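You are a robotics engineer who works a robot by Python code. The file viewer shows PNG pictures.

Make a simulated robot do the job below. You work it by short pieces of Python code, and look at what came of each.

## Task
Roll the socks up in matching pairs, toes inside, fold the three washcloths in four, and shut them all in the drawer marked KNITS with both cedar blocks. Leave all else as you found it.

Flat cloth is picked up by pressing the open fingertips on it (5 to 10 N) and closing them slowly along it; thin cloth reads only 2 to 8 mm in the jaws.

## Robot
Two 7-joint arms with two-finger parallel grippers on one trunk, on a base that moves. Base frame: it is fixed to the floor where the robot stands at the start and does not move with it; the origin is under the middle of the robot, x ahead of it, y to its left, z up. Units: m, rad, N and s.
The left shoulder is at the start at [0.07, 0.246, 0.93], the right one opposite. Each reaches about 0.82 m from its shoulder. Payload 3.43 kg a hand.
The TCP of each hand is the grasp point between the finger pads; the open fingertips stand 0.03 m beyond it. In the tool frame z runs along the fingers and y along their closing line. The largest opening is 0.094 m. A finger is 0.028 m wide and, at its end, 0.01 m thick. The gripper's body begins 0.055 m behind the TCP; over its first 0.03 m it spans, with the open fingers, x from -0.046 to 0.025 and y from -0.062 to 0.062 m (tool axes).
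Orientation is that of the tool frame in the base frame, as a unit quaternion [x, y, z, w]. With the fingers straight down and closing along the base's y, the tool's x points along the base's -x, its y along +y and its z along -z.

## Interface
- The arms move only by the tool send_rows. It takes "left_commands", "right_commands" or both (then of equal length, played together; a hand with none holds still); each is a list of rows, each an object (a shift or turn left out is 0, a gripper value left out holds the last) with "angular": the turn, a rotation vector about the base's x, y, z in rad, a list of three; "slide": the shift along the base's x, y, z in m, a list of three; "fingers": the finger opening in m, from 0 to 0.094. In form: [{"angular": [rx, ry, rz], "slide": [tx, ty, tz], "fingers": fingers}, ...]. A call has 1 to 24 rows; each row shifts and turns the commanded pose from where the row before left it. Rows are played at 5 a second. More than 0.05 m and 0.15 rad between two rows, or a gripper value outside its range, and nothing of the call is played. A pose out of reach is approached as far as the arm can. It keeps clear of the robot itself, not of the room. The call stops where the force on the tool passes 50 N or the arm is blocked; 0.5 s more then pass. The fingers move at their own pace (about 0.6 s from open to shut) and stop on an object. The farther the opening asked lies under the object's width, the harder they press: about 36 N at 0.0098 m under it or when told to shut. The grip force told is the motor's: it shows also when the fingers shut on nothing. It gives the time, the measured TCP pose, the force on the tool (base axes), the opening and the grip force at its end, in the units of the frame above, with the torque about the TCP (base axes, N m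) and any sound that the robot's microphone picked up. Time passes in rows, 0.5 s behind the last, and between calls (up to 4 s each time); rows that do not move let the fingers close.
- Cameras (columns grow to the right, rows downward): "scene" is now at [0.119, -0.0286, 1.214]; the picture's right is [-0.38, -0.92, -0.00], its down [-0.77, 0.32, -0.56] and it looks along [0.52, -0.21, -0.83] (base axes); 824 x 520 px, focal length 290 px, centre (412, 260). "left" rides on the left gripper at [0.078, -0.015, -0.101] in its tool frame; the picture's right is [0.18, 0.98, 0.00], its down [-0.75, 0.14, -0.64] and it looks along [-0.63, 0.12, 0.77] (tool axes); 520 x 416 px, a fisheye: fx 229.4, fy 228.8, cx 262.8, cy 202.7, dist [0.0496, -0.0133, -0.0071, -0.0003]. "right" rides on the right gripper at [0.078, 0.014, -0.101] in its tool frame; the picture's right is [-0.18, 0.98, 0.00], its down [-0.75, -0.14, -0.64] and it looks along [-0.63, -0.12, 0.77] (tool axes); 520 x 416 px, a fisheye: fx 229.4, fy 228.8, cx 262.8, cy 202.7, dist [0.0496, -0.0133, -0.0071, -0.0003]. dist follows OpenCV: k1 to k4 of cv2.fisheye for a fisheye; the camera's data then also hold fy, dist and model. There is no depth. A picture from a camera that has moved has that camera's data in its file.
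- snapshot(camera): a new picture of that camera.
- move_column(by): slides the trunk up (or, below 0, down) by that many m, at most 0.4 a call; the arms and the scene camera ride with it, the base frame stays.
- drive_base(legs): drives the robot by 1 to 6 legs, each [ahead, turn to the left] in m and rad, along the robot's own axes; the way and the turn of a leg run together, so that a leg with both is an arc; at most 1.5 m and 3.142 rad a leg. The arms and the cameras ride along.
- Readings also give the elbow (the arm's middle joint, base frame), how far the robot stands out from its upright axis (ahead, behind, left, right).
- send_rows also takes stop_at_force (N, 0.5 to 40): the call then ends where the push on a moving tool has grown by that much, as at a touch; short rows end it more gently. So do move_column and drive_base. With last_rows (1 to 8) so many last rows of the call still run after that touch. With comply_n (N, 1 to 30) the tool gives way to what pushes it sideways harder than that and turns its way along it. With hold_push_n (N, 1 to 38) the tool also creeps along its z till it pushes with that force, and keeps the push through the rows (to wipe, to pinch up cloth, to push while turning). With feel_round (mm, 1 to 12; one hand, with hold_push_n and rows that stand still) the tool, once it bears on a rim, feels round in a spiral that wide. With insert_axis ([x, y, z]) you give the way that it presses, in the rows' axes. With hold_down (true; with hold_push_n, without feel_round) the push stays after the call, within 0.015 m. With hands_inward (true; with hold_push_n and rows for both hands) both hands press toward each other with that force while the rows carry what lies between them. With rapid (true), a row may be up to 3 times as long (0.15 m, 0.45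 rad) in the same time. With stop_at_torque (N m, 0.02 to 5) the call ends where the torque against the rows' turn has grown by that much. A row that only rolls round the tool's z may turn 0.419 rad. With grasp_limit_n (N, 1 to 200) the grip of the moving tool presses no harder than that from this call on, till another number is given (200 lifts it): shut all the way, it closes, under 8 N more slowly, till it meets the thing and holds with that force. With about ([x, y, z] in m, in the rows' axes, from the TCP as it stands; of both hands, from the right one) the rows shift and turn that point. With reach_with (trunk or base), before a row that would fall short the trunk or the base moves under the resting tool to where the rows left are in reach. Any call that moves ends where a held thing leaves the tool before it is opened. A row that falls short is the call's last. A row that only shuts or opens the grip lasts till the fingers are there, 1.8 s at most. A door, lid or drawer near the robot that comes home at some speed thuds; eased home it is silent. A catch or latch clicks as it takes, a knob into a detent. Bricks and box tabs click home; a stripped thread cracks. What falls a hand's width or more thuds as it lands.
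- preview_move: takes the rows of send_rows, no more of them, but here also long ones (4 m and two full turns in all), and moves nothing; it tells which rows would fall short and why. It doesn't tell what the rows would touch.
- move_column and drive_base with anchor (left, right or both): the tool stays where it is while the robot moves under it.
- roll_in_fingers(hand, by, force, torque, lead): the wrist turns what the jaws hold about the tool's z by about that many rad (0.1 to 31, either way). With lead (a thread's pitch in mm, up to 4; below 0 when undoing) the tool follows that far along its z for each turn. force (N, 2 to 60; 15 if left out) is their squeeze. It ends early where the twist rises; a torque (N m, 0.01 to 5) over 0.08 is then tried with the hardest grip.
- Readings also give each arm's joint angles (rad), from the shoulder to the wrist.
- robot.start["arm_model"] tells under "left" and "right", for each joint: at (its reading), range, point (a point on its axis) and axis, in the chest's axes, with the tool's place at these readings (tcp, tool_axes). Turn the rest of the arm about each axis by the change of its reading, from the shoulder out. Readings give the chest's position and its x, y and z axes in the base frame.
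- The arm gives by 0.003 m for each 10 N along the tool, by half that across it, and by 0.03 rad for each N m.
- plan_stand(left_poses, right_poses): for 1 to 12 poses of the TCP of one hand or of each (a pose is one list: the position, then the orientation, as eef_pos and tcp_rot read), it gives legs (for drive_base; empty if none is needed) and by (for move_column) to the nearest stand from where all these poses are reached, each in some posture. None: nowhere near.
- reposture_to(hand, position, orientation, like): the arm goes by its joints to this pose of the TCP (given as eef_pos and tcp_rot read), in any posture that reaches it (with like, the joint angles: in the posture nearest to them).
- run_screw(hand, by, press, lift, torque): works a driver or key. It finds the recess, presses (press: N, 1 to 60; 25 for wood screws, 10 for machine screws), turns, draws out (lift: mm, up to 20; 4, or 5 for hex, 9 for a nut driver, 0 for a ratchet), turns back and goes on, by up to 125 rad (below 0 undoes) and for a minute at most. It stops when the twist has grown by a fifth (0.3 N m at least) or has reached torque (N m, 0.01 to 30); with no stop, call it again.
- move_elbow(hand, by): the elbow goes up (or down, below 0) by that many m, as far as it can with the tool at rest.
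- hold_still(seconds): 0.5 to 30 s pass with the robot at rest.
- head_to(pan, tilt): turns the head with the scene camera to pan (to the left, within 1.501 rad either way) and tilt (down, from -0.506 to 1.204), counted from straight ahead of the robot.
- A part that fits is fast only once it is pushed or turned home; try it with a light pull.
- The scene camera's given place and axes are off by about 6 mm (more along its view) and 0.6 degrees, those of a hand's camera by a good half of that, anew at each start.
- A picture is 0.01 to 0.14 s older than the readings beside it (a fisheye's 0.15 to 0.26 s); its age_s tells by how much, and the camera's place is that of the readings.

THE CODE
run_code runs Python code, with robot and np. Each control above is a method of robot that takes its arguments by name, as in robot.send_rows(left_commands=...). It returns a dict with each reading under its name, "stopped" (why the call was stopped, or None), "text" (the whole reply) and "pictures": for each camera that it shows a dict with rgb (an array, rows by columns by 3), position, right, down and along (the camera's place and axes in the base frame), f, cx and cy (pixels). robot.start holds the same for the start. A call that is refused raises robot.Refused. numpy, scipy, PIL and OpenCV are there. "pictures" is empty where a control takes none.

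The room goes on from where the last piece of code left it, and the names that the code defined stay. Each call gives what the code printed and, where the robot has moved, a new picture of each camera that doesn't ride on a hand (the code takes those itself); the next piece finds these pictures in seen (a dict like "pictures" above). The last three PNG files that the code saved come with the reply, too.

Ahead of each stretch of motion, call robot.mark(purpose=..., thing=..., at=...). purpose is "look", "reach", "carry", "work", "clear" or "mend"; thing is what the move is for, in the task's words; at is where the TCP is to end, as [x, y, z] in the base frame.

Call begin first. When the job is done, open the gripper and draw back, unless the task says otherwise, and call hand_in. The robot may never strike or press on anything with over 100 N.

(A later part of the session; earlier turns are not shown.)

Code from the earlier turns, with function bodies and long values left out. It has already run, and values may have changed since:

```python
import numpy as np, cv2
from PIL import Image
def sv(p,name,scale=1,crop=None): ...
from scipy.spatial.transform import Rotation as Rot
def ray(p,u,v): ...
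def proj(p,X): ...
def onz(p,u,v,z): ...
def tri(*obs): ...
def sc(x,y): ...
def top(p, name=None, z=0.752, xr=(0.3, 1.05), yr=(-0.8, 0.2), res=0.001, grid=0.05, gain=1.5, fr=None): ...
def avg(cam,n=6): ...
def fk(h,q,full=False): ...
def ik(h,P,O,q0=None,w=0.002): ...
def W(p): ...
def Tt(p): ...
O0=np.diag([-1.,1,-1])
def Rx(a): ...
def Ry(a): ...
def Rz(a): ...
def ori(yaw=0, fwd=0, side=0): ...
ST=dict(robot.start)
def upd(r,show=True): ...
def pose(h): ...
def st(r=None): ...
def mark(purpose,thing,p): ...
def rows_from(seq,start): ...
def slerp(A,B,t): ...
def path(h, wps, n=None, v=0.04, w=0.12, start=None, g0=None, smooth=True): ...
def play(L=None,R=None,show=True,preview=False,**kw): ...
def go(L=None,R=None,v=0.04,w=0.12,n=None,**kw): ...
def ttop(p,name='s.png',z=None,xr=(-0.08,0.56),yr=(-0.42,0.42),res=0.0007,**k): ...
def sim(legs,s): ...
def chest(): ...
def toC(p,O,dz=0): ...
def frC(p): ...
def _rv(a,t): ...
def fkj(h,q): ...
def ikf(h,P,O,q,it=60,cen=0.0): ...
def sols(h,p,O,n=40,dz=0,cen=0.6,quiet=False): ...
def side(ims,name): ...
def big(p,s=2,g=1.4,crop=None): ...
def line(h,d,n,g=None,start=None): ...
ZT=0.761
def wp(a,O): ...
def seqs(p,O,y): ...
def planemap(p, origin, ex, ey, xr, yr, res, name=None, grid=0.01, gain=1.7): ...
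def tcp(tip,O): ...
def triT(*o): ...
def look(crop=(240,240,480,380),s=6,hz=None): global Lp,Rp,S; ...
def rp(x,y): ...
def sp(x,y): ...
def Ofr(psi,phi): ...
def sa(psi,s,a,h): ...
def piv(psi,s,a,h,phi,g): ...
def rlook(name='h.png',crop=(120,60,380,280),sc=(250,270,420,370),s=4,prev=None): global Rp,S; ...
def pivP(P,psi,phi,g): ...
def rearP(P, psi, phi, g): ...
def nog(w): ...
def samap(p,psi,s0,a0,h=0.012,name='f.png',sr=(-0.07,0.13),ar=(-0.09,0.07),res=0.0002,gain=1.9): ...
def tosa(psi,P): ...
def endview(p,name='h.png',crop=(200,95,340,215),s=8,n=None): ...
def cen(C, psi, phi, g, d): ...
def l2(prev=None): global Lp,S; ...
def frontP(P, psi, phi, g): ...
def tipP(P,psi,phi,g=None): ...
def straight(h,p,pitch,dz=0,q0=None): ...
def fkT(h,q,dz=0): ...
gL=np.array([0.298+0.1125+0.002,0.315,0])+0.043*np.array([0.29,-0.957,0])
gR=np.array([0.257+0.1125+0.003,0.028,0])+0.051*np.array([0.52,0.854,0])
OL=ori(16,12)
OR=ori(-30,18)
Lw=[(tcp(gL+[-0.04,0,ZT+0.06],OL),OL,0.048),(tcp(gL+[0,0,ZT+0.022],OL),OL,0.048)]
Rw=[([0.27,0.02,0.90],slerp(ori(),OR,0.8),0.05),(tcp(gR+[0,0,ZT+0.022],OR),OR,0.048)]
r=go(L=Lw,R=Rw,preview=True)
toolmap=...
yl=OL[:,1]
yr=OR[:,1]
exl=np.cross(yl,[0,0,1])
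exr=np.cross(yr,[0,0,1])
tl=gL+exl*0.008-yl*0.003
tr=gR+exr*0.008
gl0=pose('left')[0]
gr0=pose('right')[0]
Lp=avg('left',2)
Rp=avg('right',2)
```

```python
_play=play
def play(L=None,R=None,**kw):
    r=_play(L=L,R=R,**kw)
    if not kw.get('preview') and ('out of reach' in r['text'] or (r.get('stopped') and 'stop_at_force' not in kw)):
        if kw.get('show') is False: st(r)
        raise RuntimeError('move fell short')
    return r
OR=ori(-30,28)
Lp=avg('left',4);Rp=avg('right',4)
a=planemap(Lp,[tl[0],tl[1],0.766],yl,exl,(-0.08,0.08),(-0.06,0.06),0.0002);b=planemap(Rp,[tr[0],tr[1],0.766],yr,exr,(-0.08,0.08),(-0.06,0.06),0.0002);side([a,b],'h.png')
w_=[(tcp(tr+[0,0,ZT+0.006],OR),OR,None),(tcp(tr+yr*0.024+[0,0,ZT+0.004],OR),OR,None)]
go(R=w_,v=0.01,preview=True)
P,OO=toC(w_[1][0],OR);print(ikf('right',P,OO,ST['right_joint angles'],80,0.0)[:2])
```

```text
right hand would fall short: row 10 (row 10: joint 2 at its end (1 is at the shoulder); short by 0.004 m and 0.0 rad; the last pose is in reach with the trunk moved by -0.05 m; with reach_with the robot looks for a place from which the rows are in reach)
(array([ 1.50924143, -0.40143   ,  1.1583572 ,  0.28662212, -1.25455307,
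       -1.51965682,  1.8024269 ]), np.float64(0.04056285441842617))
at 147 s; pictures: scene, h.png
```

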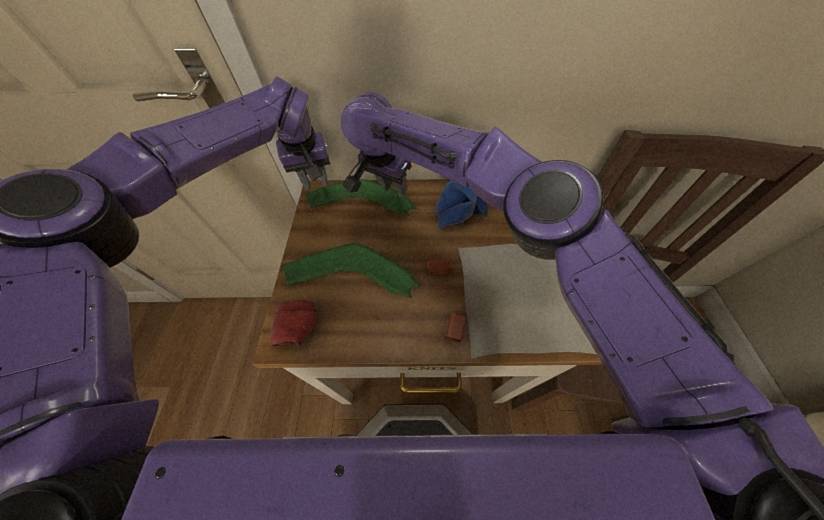

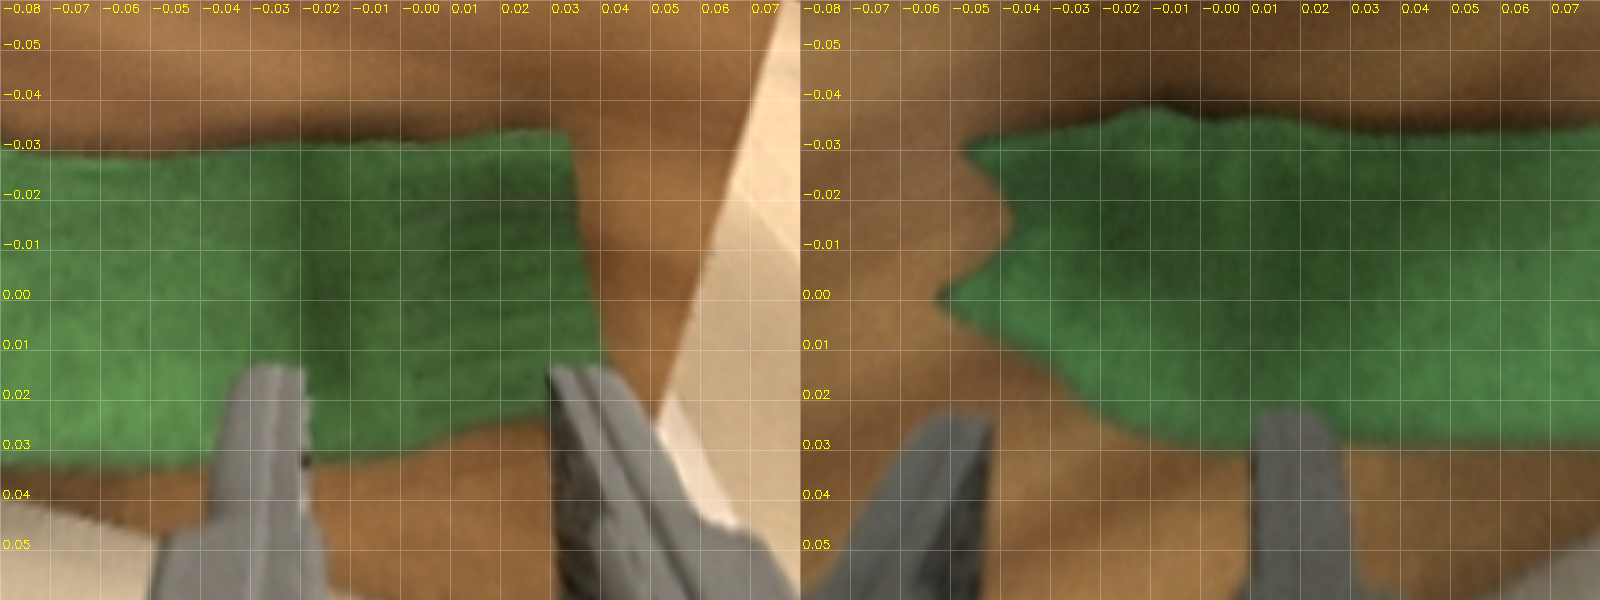

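```python
OR=ori(-30,18)
tl2=tl-yl*0.004;tr2=tr-exr*0.004+yr*0.002
sh=np.array([-0.006,-0.004,0])
dL=-yl*0.021-yr*0.021+sh;dR=sh
Lw=[(tcp(tl2+[0,0,ZT+0.02],OL),OL,0.047),(tcp(tl2+[0,0,ZT+0.0045],OL),OL,0.047)];Rw=[(tcp(tr2+[0,0,ZT+0.02],OR),OR,0.047),(tcp(tr2+[0,0,ZT+0.0052],OR),OR,0.047)]
r=go(L=Lw+[(Lw[1][0]+dL,OL,None)],R=Rw+[(Rw[1][0]+dR+OR[:,2]*0.003,OR,None)],v=0.015,preview=True)
assert 'every row' in r['text']
mark('mend','green sock',Rw[1][0])
go(L=Lw,R=Rw,v=0.012,show=False)
play(L=line('left',[0,0,0],3),R=line('right',[0,0,0],3),hold_push_n=7)
mark('work','green sock',pose('right')[0]+dR)
play(L=line('left',dL,10,(0.047,0.0)),R=line('right',dR,10,(0.047,0.0)),hold_push_n=7)
assert 0.002<ST['left_finger_gap']<0.009 and 0.002<ST['right_finger_gap']<0.009
gl0=pose('left')[0];gr0=pose('right')[0]
mark('carry','green sock',gr0+[-0.03,0,0.06])
go(L=[(gl0+[-0.03,0,0.06],OL,None)],R=[(gr0+[-0.03,0,0.06],OR,None)],v=0.02)
Lp=avg('left',2);Rp=avg('right',2);side([big(Lp,1.6),big(Rp,1.6)],'h.png')
```

```text
every row is in reach
["left joints allow a turn about the tool's z of: [0.175, -5.934]", "right joints allow a turn about the tool's z of: [1.222, -4.712]"]
  L [0.4288 0.2671 0.7944] z [ 0.2   0.06 -0.98] y [-0.27  0.96  0.  ] gap 0.0461 gF 0.0 F [-1.2, 0.4, 4.3] q [ 1.67  0.45  1.19  0.97  1.28  1.42 -2.75]
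  R [0.3956 0.0764 0.7945] z [ 0.26 -0.15 -0.95] y [ 0.5   0.87 -0.  ] gap 0.0461 gF 0.0 F [-1.7, -0.1, 5.7] q [ 1.6  -0.35  1.04  0.41 -0.92 -1.54  1.75]
["left joints allow a turn about the tool's z of: [0.349, -6.109]", "right joints allow a turn about the tool's z of: [1.222, -4.887]"]
  L [0.4186 0.2262 0.7942] z [ 0.2   0.06 -0.98] y [-0.27  0.96  0.  ] gap 0.0049 gF 4.3 F [-0.4, 2.3, 9.2] q [ 1.68  0.4   1.19  1.02  1.26  1.43 -2.66]
  R [0.3896 0.0722 0.7944] z [ 0.26 -0.15 -0.95] y [0.5  0.86 0.  ] gap 0.0046 gF 6.5 F [1.4, 1.8, 6.9] q [ 1.65 -0.28  1.03  0.56 -0.92 -1.51  1.81]
["left joints allow a turn about the tool's z of: [0.349, -6.283]", "right joints allow a turn about the tool's z of: [1.222, -5.061]"]
  L [0.3893 0.2248 0.8491] z [ 0.19  0.05 -0.98] y [-0.27  0.96 -0.  ] gap 0.0049 gF 3.7 F [-1.7, 0.1, 0.1] q [ 1.82  0.51  1.18  1.25  1.25  1.52 -2.6 ]
  R [0.3606 0.0719 0.8506] z [ 0.27 -0.16 -0.95] y [ 0.5   0.86 -0.  ] gap 0.0046 gF 6.2 F [-0.1, 1.1, 0.5] q [ 1.86 -0.16  1.03  0.9  -0.84 -1.55  1.97]
at 154 s; pictures: scene, h.png
```

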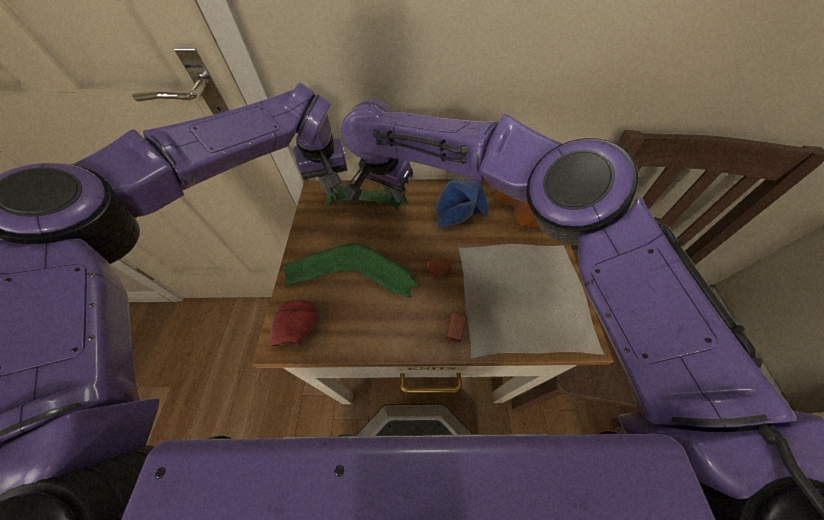

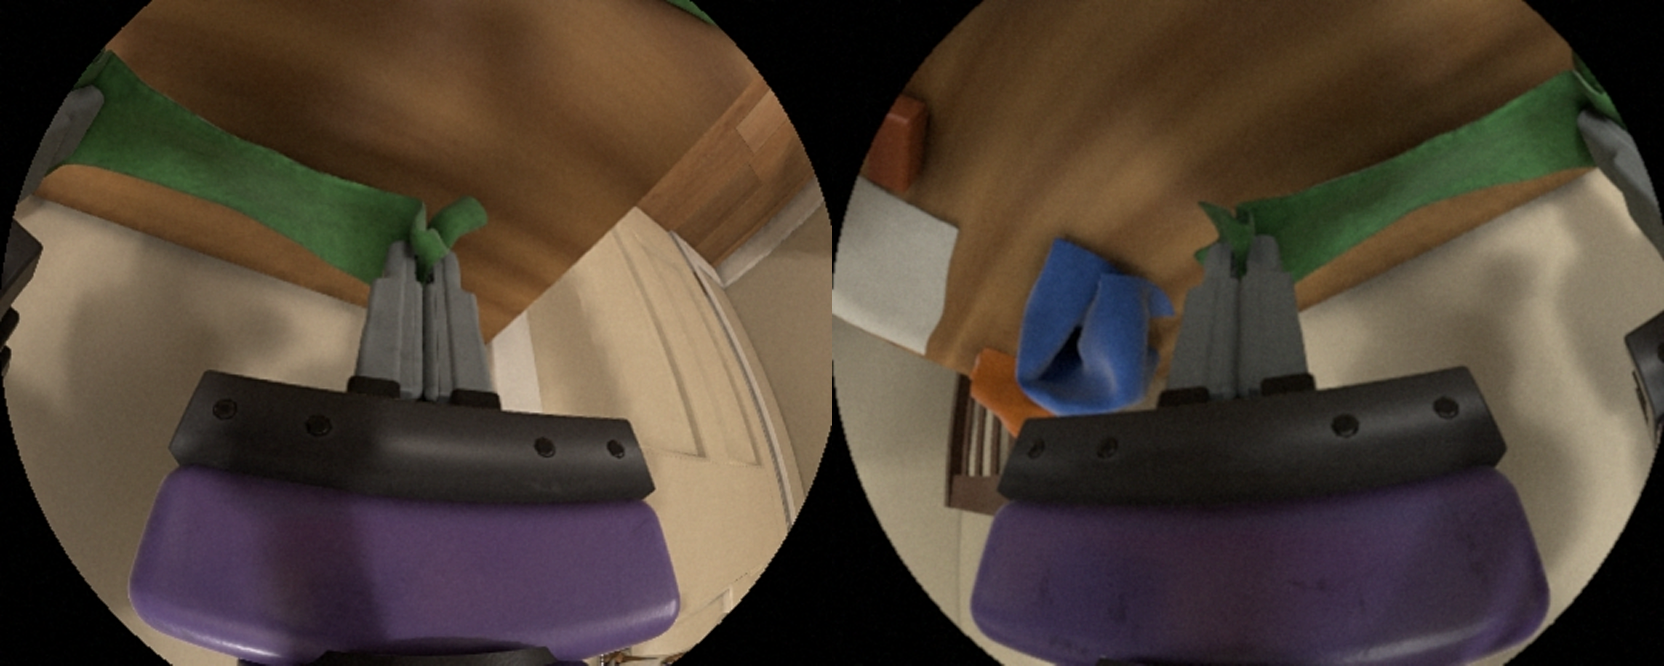

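```python
off=yr*0.021-sh+np.array([-0.225,-0.002,0.0045])
aL=gl0+off;aR=gr0+off
def wp(a,O): return [(a+[0.085,0,0.07],O,None),(a+[0.045,0,0.052],O,None),(a+[0.02,0,0.025],O,None),(a,O,None)]
mark('carry','green sock',aR)
go(L=wp(aL,OL),R=wp(aR,OR),v=0.02)
Lp=avg('left',3);Rp=avg('right',3)
side([toolmap(Lp,'left',0.768,(-0.12,0.1),(-0.06,0.07),0.00025),toolmap(Rp,'right',0.768,(-0.1,0.12),(-0.06,0.07),0.00025)],'h.png')
```

```text
["left joints allow a turn about the tool's z of: [0.873, -5.934]", "right joints allow a turn about the tool's z of: [0.698, -5.934]"]
  L [0.2096 0.2464 0.7993] z [ 0.2   0.06 -0.98] y [-0.28  0.96 -0.  ] gap 0.0049 gF 4.1 F [-0.6, -0.4, 1.4] q [ 1.94  0.97  1.04  2.11  1.    1.46 -2.14]
  R [0.1805 0.0926 0.7993] z [ 0.27 -0.15 -0.95] y [0.5  0.87 0.  ] gap 0.0046 gF 6.4 F [0.1, 0.5, 1.6] q [ 2.07 -0.09  1.01  1.68 -0.98 -1.34  2.51]
at 157 s; pictures: scene, h.png
```

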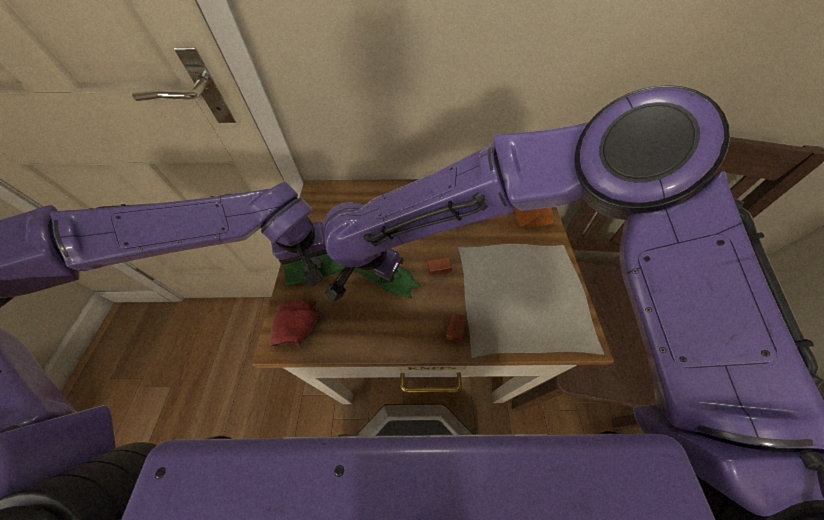

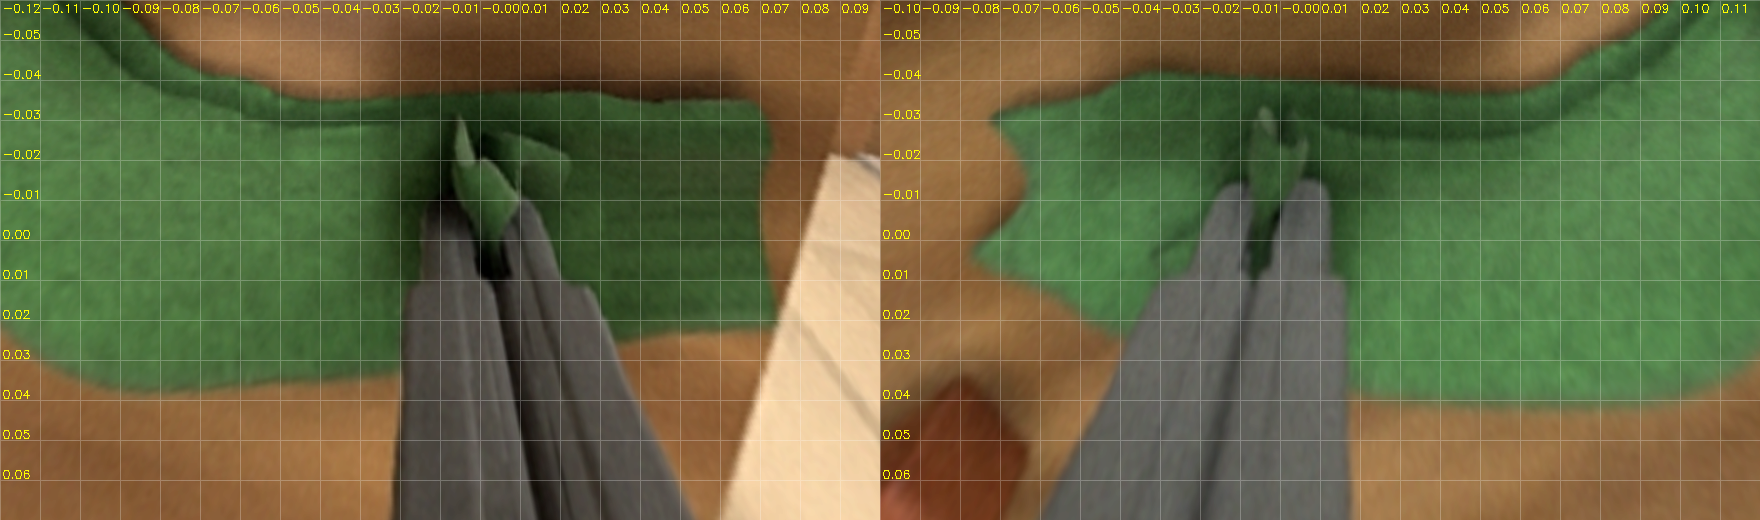

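```python
bL=aL-exl*0.006+[0,0,-0.002];bR=aR-exr*0.0095+[0,0,-0.002]
mark('carry','green sock',bR)
go(L=[(aL+[0,0,0.016],OL,None),(bL+[0,0,0.012],OL,None),(bL,OL,None)],R=[(aR+[0,0,0.016],OR,None),(bR+[0,0,0.012],OR,None),(bR,OR,None)],v=0.008,show=False)
play(L=line('left',[0,0,0],2),R=line('right',[0,0,0],2),hold_push_n=3)
mark('clear','green sock',bR-yr*0.02)
play(L=line('left',yl*0.021,8,(0.004,0.047)),R=line('right',-yr*0.021,8,(0.004,0.047)),hold_push_n=3)
pl,_=pose('left');pr,_=pose('right')
play(L=line('left',[0,0,0.022],3),R=line('right',[0,0,0.022],3))
Lp=avg('left',3);Rp=avg('right',3)
side([toolmap(Lp,'left',0.768,(-0.14,0.08),(-0.06,0.07),0.00025),toolmap(Rp,'right',0.768,(-0.08,0.14),(-0.06,0.07),0.00025)],'h.png')
```

```text
["left joints allow a turn about the tool's z of: [1.047, -5.934]", "right joints allow a turn about the tool's z of: [0.524, -5.934]"]
  L [0.2043 0.245  0.797 ] z [ 0.2   0.06 -0.98] y [-0.28  0.96 -0.  ] gap 0.0049 gF 3.6 F [-1.0, 0.0, 3.0] q [ 1.91  0.98  1.06  2.12  0.97  1.48 -2.13]
  R [0.1733 0.0972 0.7976] z [ 0.27 -0.15 -0.95] y [0.5  0.87 0.  ] gap 0.0046 gF 6.0 F [0.6, 0.9, 3.1] q [ 2.07 -0.11  1.02  1.68 -0.98 -1.34  2.53]
["left joints allow a turn about the tool's z of: [0.873, -5.411]", "right joints allow a turn about the tool's z of: [0.524, -5.934]"]
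  L [0.1979 0.2644 0.7964] z [ 0.2   0.05 -0.98] y [-0.28  0.96 -0.01] gap 0.0467 gF 0.1 F [-0.3, -0.4, 1.8] q [ 1.94  1.05  1.03  2.16  0.96  1.47 -2.17]
  R [0.1625 0.0788 0.7964] z [ 0.27 -0.16 -0.95] y [ 0.5   0.87 -0.  ] gap 0.0473 gF 0.6 F [0.1, 2.4, 1.7] q [ 2.11 -0.07  1.    1.78 -1.01 -1.3   2.56]
["left joints allow a turn about the tool's z of: [0.873, -5.411]", "right joints allow a turn about the tool's z of: [0.698, -6.109]"]
  L [0.1978 0.2649 0.8179] z [ 0.2   0.05 -0.98] y [-0.28  0.96 -0.01] gap 0.0467 gF 0.0 F [-0.6, 0.0, 0.7] q [ 1.99  1.06  1.04  2.17  0.99  1.52 -2.2 ]
  R [0.1625 0.0787 0.8177] z [ 0.27 -0.16 -0.95] y [ 0.49  0.87 -0.01] gap 0.0473 gF 0.1 F [-0.3, 0.2, 0.4] q [ 2.15 -0.05  1.02  1.78 -0.95 -1.33  2.54]
at 163 s; pictures: scene, h.png
```

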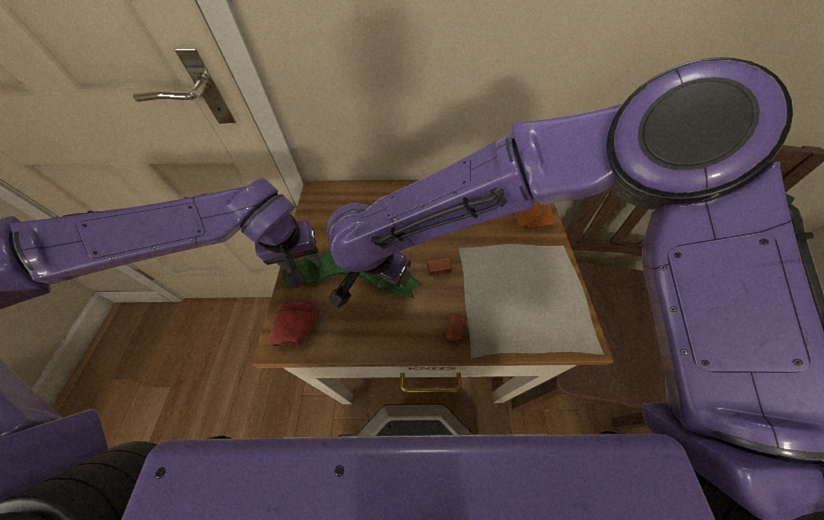

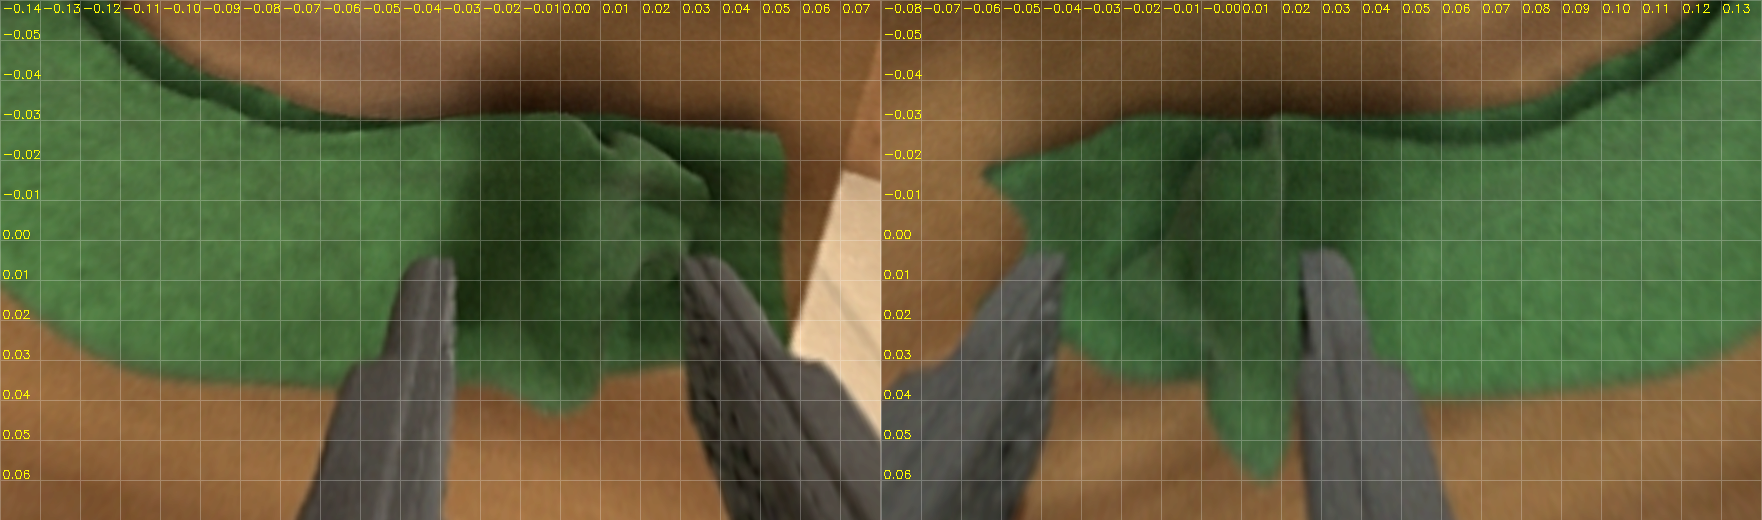

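```python
Lp=avg('left',8);Rp=avg('right',8)
side([endview(Lp,None,(190,90,360,230),5),endview(Rp,None,(160,90,330,230),5)],'h.png')
```

```text
at 163 s; pictures: h.png
```

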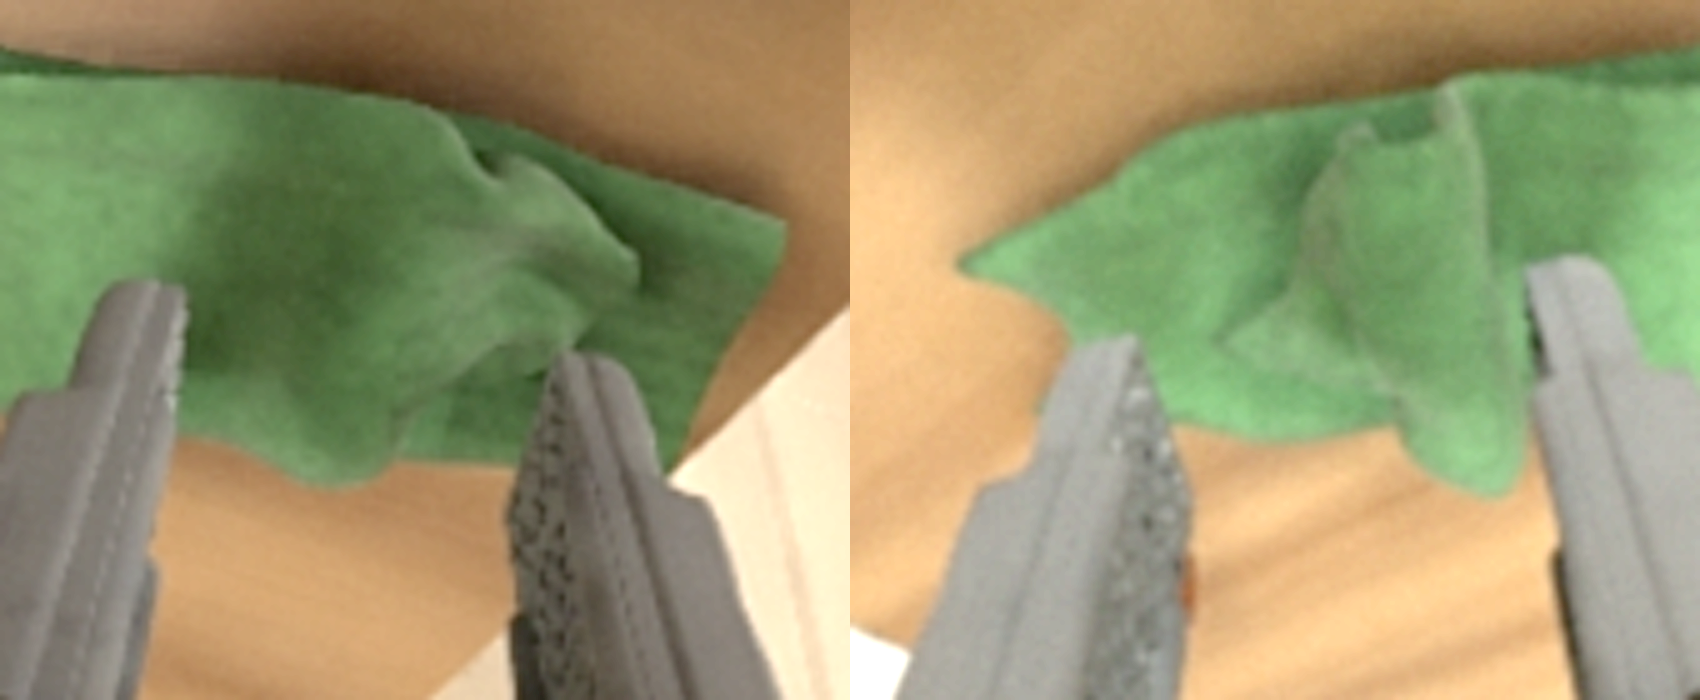

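```python
def tip(h):
    p,O=pose(h); return p+0.03*O[:,2]
t_l=tip('left');t_r=tip('right');t_l[2]=t_r[2]=ZT
OL=ori(16);OR=ori(-30)
cl=t_l+yl*(-0.003)+exl*(-0.002);cr=t_r+yr*0.009+exr*0.009
mark('mend','green socks',cr+[0,0,0.035])
go(L=[(cl+[0,0,0.056],OL,0.044),(cl+[0,0,0.036],OL,0.044)],R=[(cr+[0,0,0.06],OR,0.03),(cr+[0,0,0.036],OR,0.028)],v=0.012,show=False)
play(L=line('left',[0,0,0],3),R=line('right',[0,0,0],3),hold_push_n=3.5)
Lp=avg('left',3);Rp=avg('right',3);e0=[endview(Lp,None,(190,100,360,240),4),endview(Rp,None,(160,100,330,240),4)]
play(L=line('left',yl*0.011,7,(0.044,0.067)),R=line('right',-yr*0.016,7,(0.028,0.061)),hold_push_n=3.5)
play(L=line('left',[0,0,0.02],3),R=line('right',[0,0,0.02],3),show=False)
Lp=avg('left',4);Rp=avg('right',4)
side(e0,'h0.png')
side([toolmap(Lp,'left',0.768,(-0.14,0.08),(-0.06,0.07),0.00025),toolmap(Rp,'right',0.768,(-0.08,0.14),(-0.06,0.07),0.00025)],'h.png')
```

```text
["left joints allow a turn about the tool's z of: [0.698, -6.109]", "right joints allow a turn about the tool's z of: [1.222, -5.76]"]
  L [0.2032 0.2626 0.7962] z [-0.  0. -1.] y [-0.28  0.96  0.  ] gap 0.0438 gF 0.1 F [-0.8, 0.0, 1.5] q [ 1.91  0.98  1.05  1.99  1.21  1.53 -2.36]
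  R [0.1833 0.0775 0.7952] z [ 0.  0. -1.] y [0.5  0.86 0.  ] gap 0.0281 gF 0.0 F [-0.1, 0.7, 1.4] q [ 1.95  0.09  1.07  1.64 -0.82 -1.31  2.25]
["left joints allow a turn about the tool's z of: [0.524, -5.585]", "right joints allow a turn about the tool's z of: [1.222, -5.76]"]
  L [0.1999 0.2725 0.7946] z [ 0.  0. -1.] y [-0.28  0.96  0.  ] gap 0.0676 gF 0.1 F [-0.1, -0.8, 2.8] q [ 1.92  1.01  1.04  2.    1.19  1.53 -2.38]
  R [0.1745 0.0633 0.7937] z [ 0.    0.01 -1.  ] y [0.5  0.86 0.01] gap 0.0615 gF 0.6 F [0.3, 1.6, 2.9] q [ 1.96  0.14  1.05  1.71 -0.85 -1.28  2.25]
at 168 s; pictures: scene, h0.png, h.png
```

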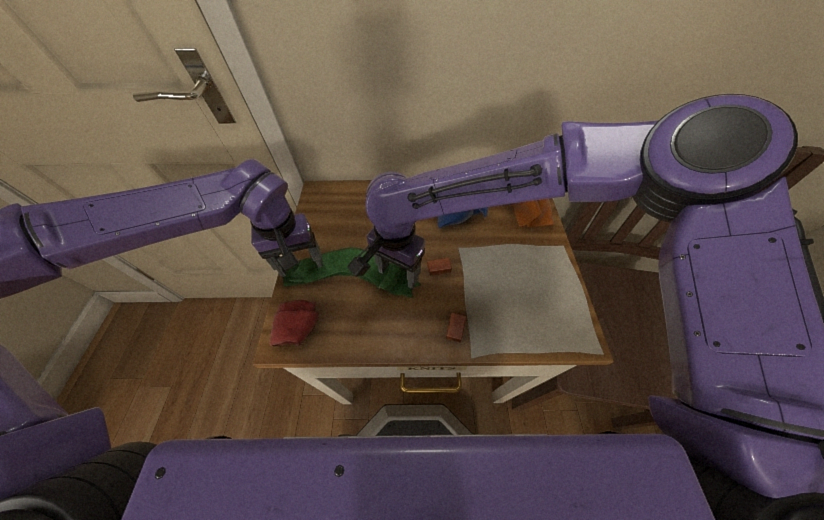

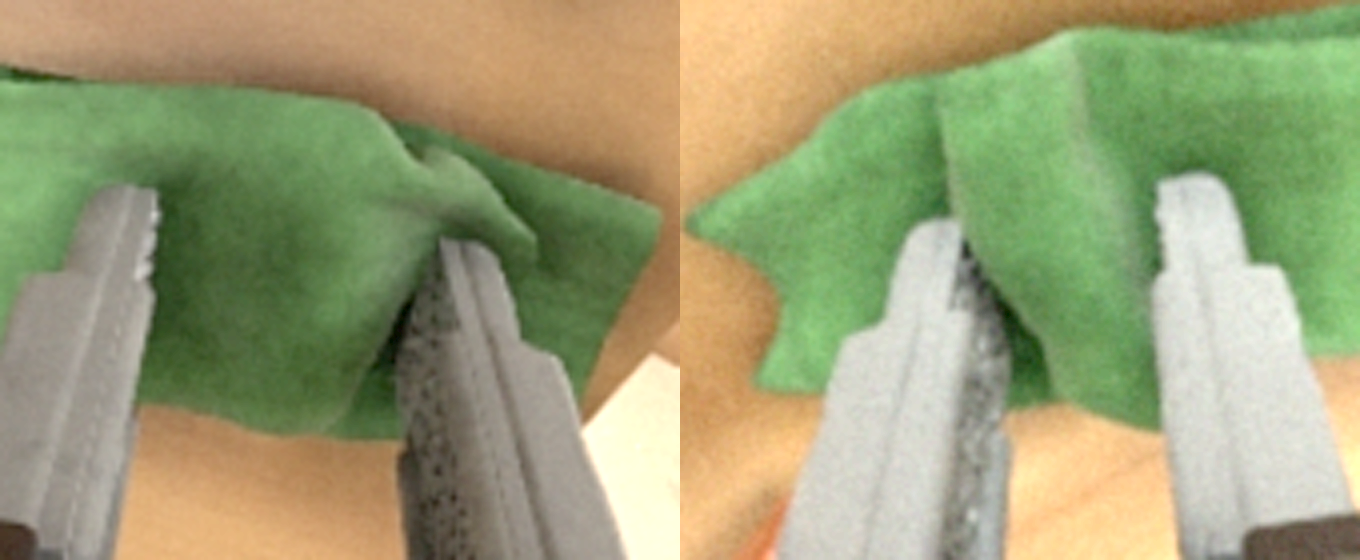

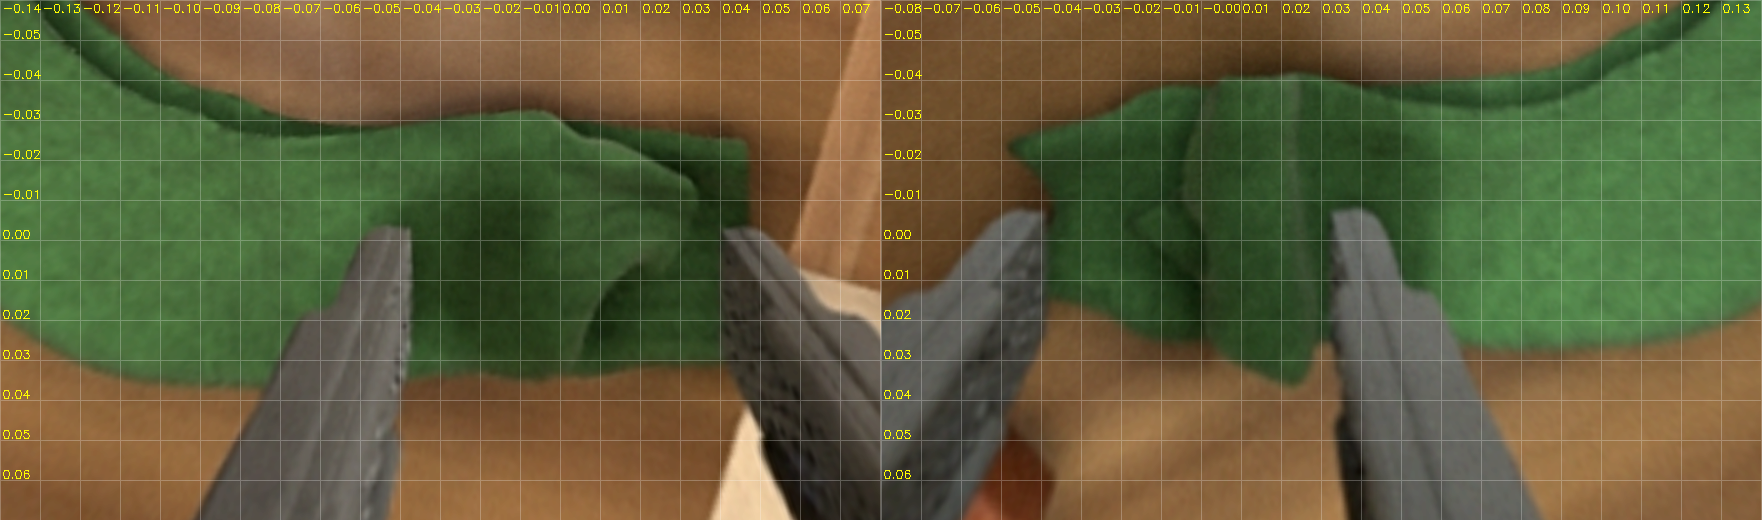

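```python
Hc=np.array([0.21,0.12,1.175])
for sd in (-40,-55,-70):
    Oh=Rz(69)@Ry(-20)@Rx(sd)@O0
    P,OO=toC(tcp(Hc,Oh),Oh);q,e,pp=ikf('left',P,OO,ST['left_joint angles'],120,0.6);print(sd,Oh[:,2].round(2),round(e,4),q.round(2),'elbow',frC(pp[3]).round(2),'wrist',frC(pp[5]).round(2))
for p,pitch in (([0.18,0.03,0.96],22),([0.20,0.10,0.93],22),([0.2,0.1,1.02],-5),([0.2,0.1,1.0],30)):
    x,e=straight('right',p,pitch);P,O,ps=fkT('right',np.r_[x,0,0,0])
    ss=np.linspace(-5.85,5.85,1171); yz=np.array([(Rot.from_rotvec(O[:,2]*s).as_matrix()@O)[2,1] for s in ss]); zc=ss[:-1][np.diff(np.sign(yz))!=0]
    print(p,pitch,round(e,4),x.round(2),O[:,2].round(2),ps[3].round(2),zc.round(2))
```

```text
-40 [ 0.69  0.01 -0.72] 0.0 [ 2.41  0.62  1.63  1.86  0.97  2.05 -1.51] elbow [-0.02  0.42  1.22] wrist [0.06 0.12 1.33]
-55 [ 0.84 -0.11 -0.54] 0.0 [ 2.33  0.77  1.7   2.1   0.85  1.84 -1.33] elbow [-0.02  0.46  1.19] wrist [0.03 0.14 1.29]
-70 [ 0.92 -0.23 -0.32] 0.0 [ 2.27  0.92  1.71  2.31  0.7   1.61 -1.14] elbow [-0.03  0.49  1.16] wrist [0.01 0.17 1.25]
[0.18, 0.03, 0.96] 22 0.0 [2.28 0.86 0.85 2.29] [ 0.33  0.87 -0.37] [-0.02 -0.42  1.15] [-4.46 -1.32  1.82  4.97]
[0.2, 0.1, 0.93] 22 0.0 [2.01 0.64 1.04 2.08] [ 0.24  0.89 -0.37] [ 0.04 -0.36  1.12] [-4.52 -1.38  1.76  4.9 ]
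[0.2, 0.1, 1.02] -5 0.0 [1.32 0.78 1.75 2.11] [0.27 0.96 0.09] [ 0.03 -0.4   0.98] [-4.87 -1.73  1.41  4.55]
[0.2, 0.1, 1.0] 30 0.0 [2.55 0.42 0.82 2.11] [ 0.37  0.78 -0.5 ] [-0.02 -0.31  1.24] [-3.98 -0.84  2.3   5.44]
at 168 s; pictures: none, as the robot has not moved
```

```python
c=tip('left');c[2]=ZT;c=c+yl*0.004+exl*0.003
mark('reach','cuffs of the green socks',c+[0,0,0.035])
Rw=[([0.17,0.03,0.89],ori(-25,0,10),0.055),([0.16,-0.06,0.95],ori(-15,0,40),0.05)]
go(L=[(c+[0,0,0.05],OL,0.052),(c+[0,0,0.0345],OL,0.052)],R=Rw,show=False)
play(L=line('left',[0,0,0],3),hold_push_n=7)
mark('work','cuffs of the green socks',c+[0,0,0.033]-yl*0.02)
play(L=[(p,O,g) for (p,O,_),g in zip(line('left',-yl*0.021,9),[0.046,0.04,0.034,0.028,0.022,0.016,0.011,0.0,0.0])],hold_push_n=7)
Lp=avg('left',3);e0=endview(Lp,None,(170,90,350,240),4)
p,_=pose('left')
go(L=[(p+[0.005,-0.03,0.07],OL,None)],v=0.025)
Lp=avg('left',3);side([e0,endview(Lp,None,(170,90,350,240),4)],'h.png')
```

```text
["left joints allow a turn about the tool's z of: [0.524, -5.585]"]
  L [0.202  0.2776 0.7943] z [ 0.   -0.01 -1.  ] y [-0.28  0.96 -0.01] gap 0.0525 gF 0.0 F [-1.3, 0.4, 4.2] q [ 1.93  1.03  1.03  1.99  1.2   1.53 -2.4 ]
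  R [ 0.1593 -0.0609  0.9506] z [ 0.17  0.62 -0.77] y [0.2  0.74 0.64] gap 0.0502 gF 0.0 F [-0.4, 0.9, -0.7] q [ 2.06  1.13  1.28  2.26 -0.88 -1.03  1.58]
["left joints allow a turn about the tool's z of: [0.698, -6.109]"]
  L [0.2065 0.2586 0.794 ] z [-0. -0. -1.] y [-0.27  0.96 -0.  ] gap 0.0067 gF 15.5 F [-2.7, 2.8, 6.9] q [ 1.91  0.96  1.05  1.97  1.22  1.52 -2.36]
  R [ 0.1591 -0.0609  0.9506] z [ 0.17  0.62 -0.77] y [0.2  0.74 0.64] gap 0.0502 gF 0.0 F [-0.6, 1.1, -0.8] q [ 2.06  1.13  1.28  2.26 -0.88 -1.03  1.58]
["left joints allow a turn about the tool's z of: [0.524, -6.109]"]
  L [0.2122 0.2281 0.8616] z [ 0. -0. -1.] y [-0.28  0.96 -0.  ] gap 0.0067 gF 15.6 F [-1.4, -0.3, -0.4] q [ 2.02  0.88  1.12  1.95  1.31  1.65 -2.37]
  R [ 0.1599 -0.0607  0.9502] z [ 0.17  0.62 -0.77] y [0.2  0.74 0.64] gap 0.0502 gF 0.1 F [-0.7, 1.1, -0.9] q [ 2.06  1.13  1.28  2.26 -0.88 -1.03  1.58]
at 175 s; pictures: scene, h.png
```

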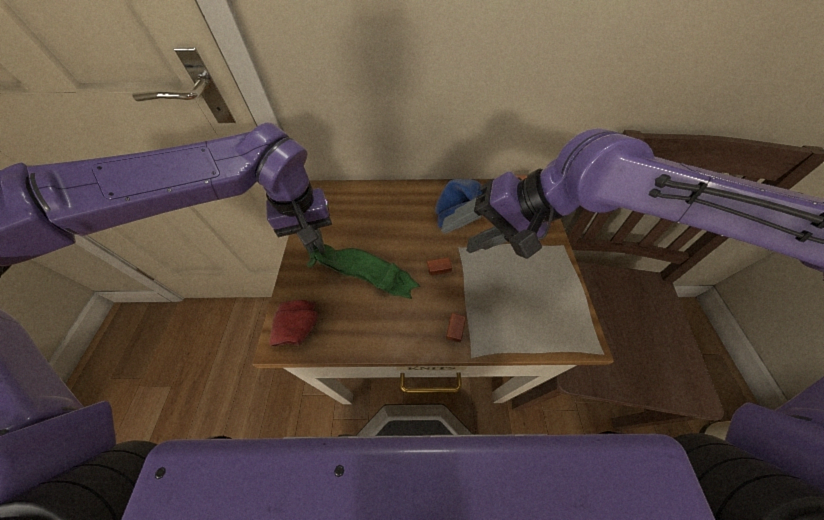

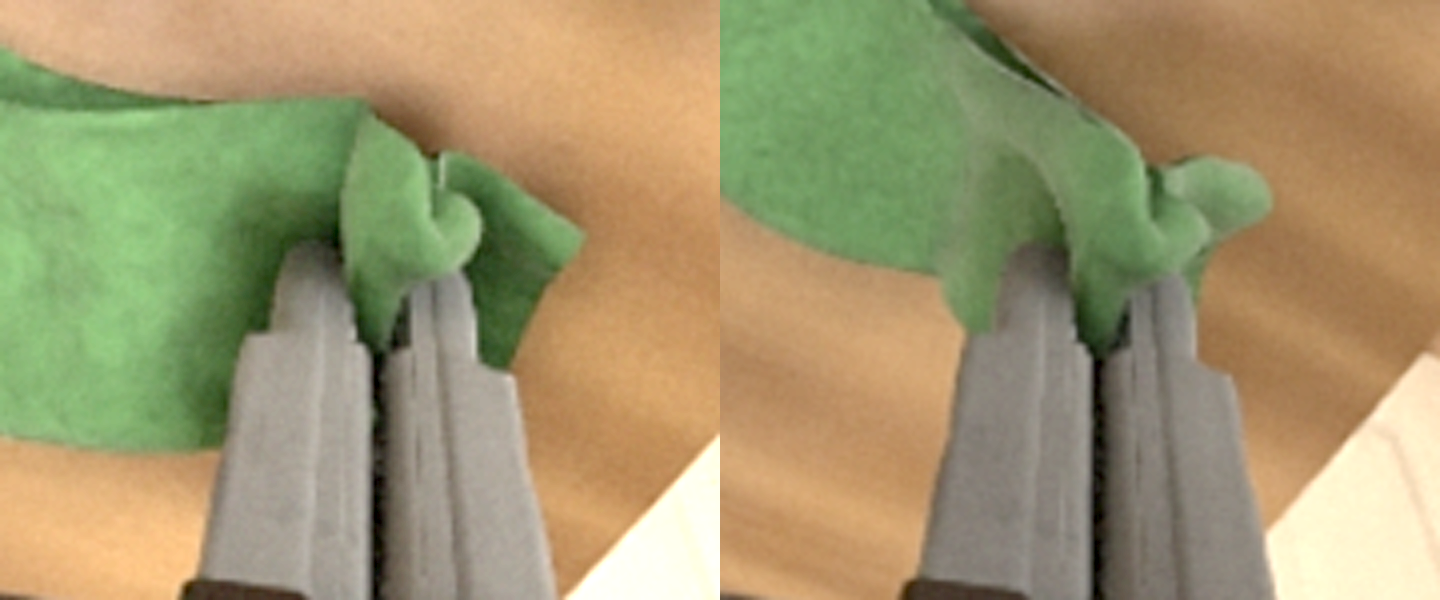

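```python
import inspect
S=avg('scene',4); Image.fromarray(big(S,2,1.4)).save('s0.png')
Lp=avg('left',3);Rp=avg('right',3);side([big(Lp,1.7,1.6),big(Rp,1.7,1.6)],'h.png')
ttop(S,'t.png')
st()
```

```text
  L [0.2122 0.2281 0.8616] z [ 0. -0. -1.] y [-0.28  0.96 -0.  ] gap 0.0067 gF 15.6 F [-1.4, -0.3, -0.4] q [ 2.02  0.88  1.12  1.95  1.31  1.65 -2.37]
  R [ 0.1599 -0.0607  0.9502] z [ 0.17  0.62 -0.77] y [0.2  0.74 0.64] gap 0.0502 gF 0.1 F [-0.7, 1.1, -0.9] q [ 2.06  1.13  1.28  2.26 -0.88 -1.03  1.58]
at 175 s; pictures: s0.png, h.png, t.png
```

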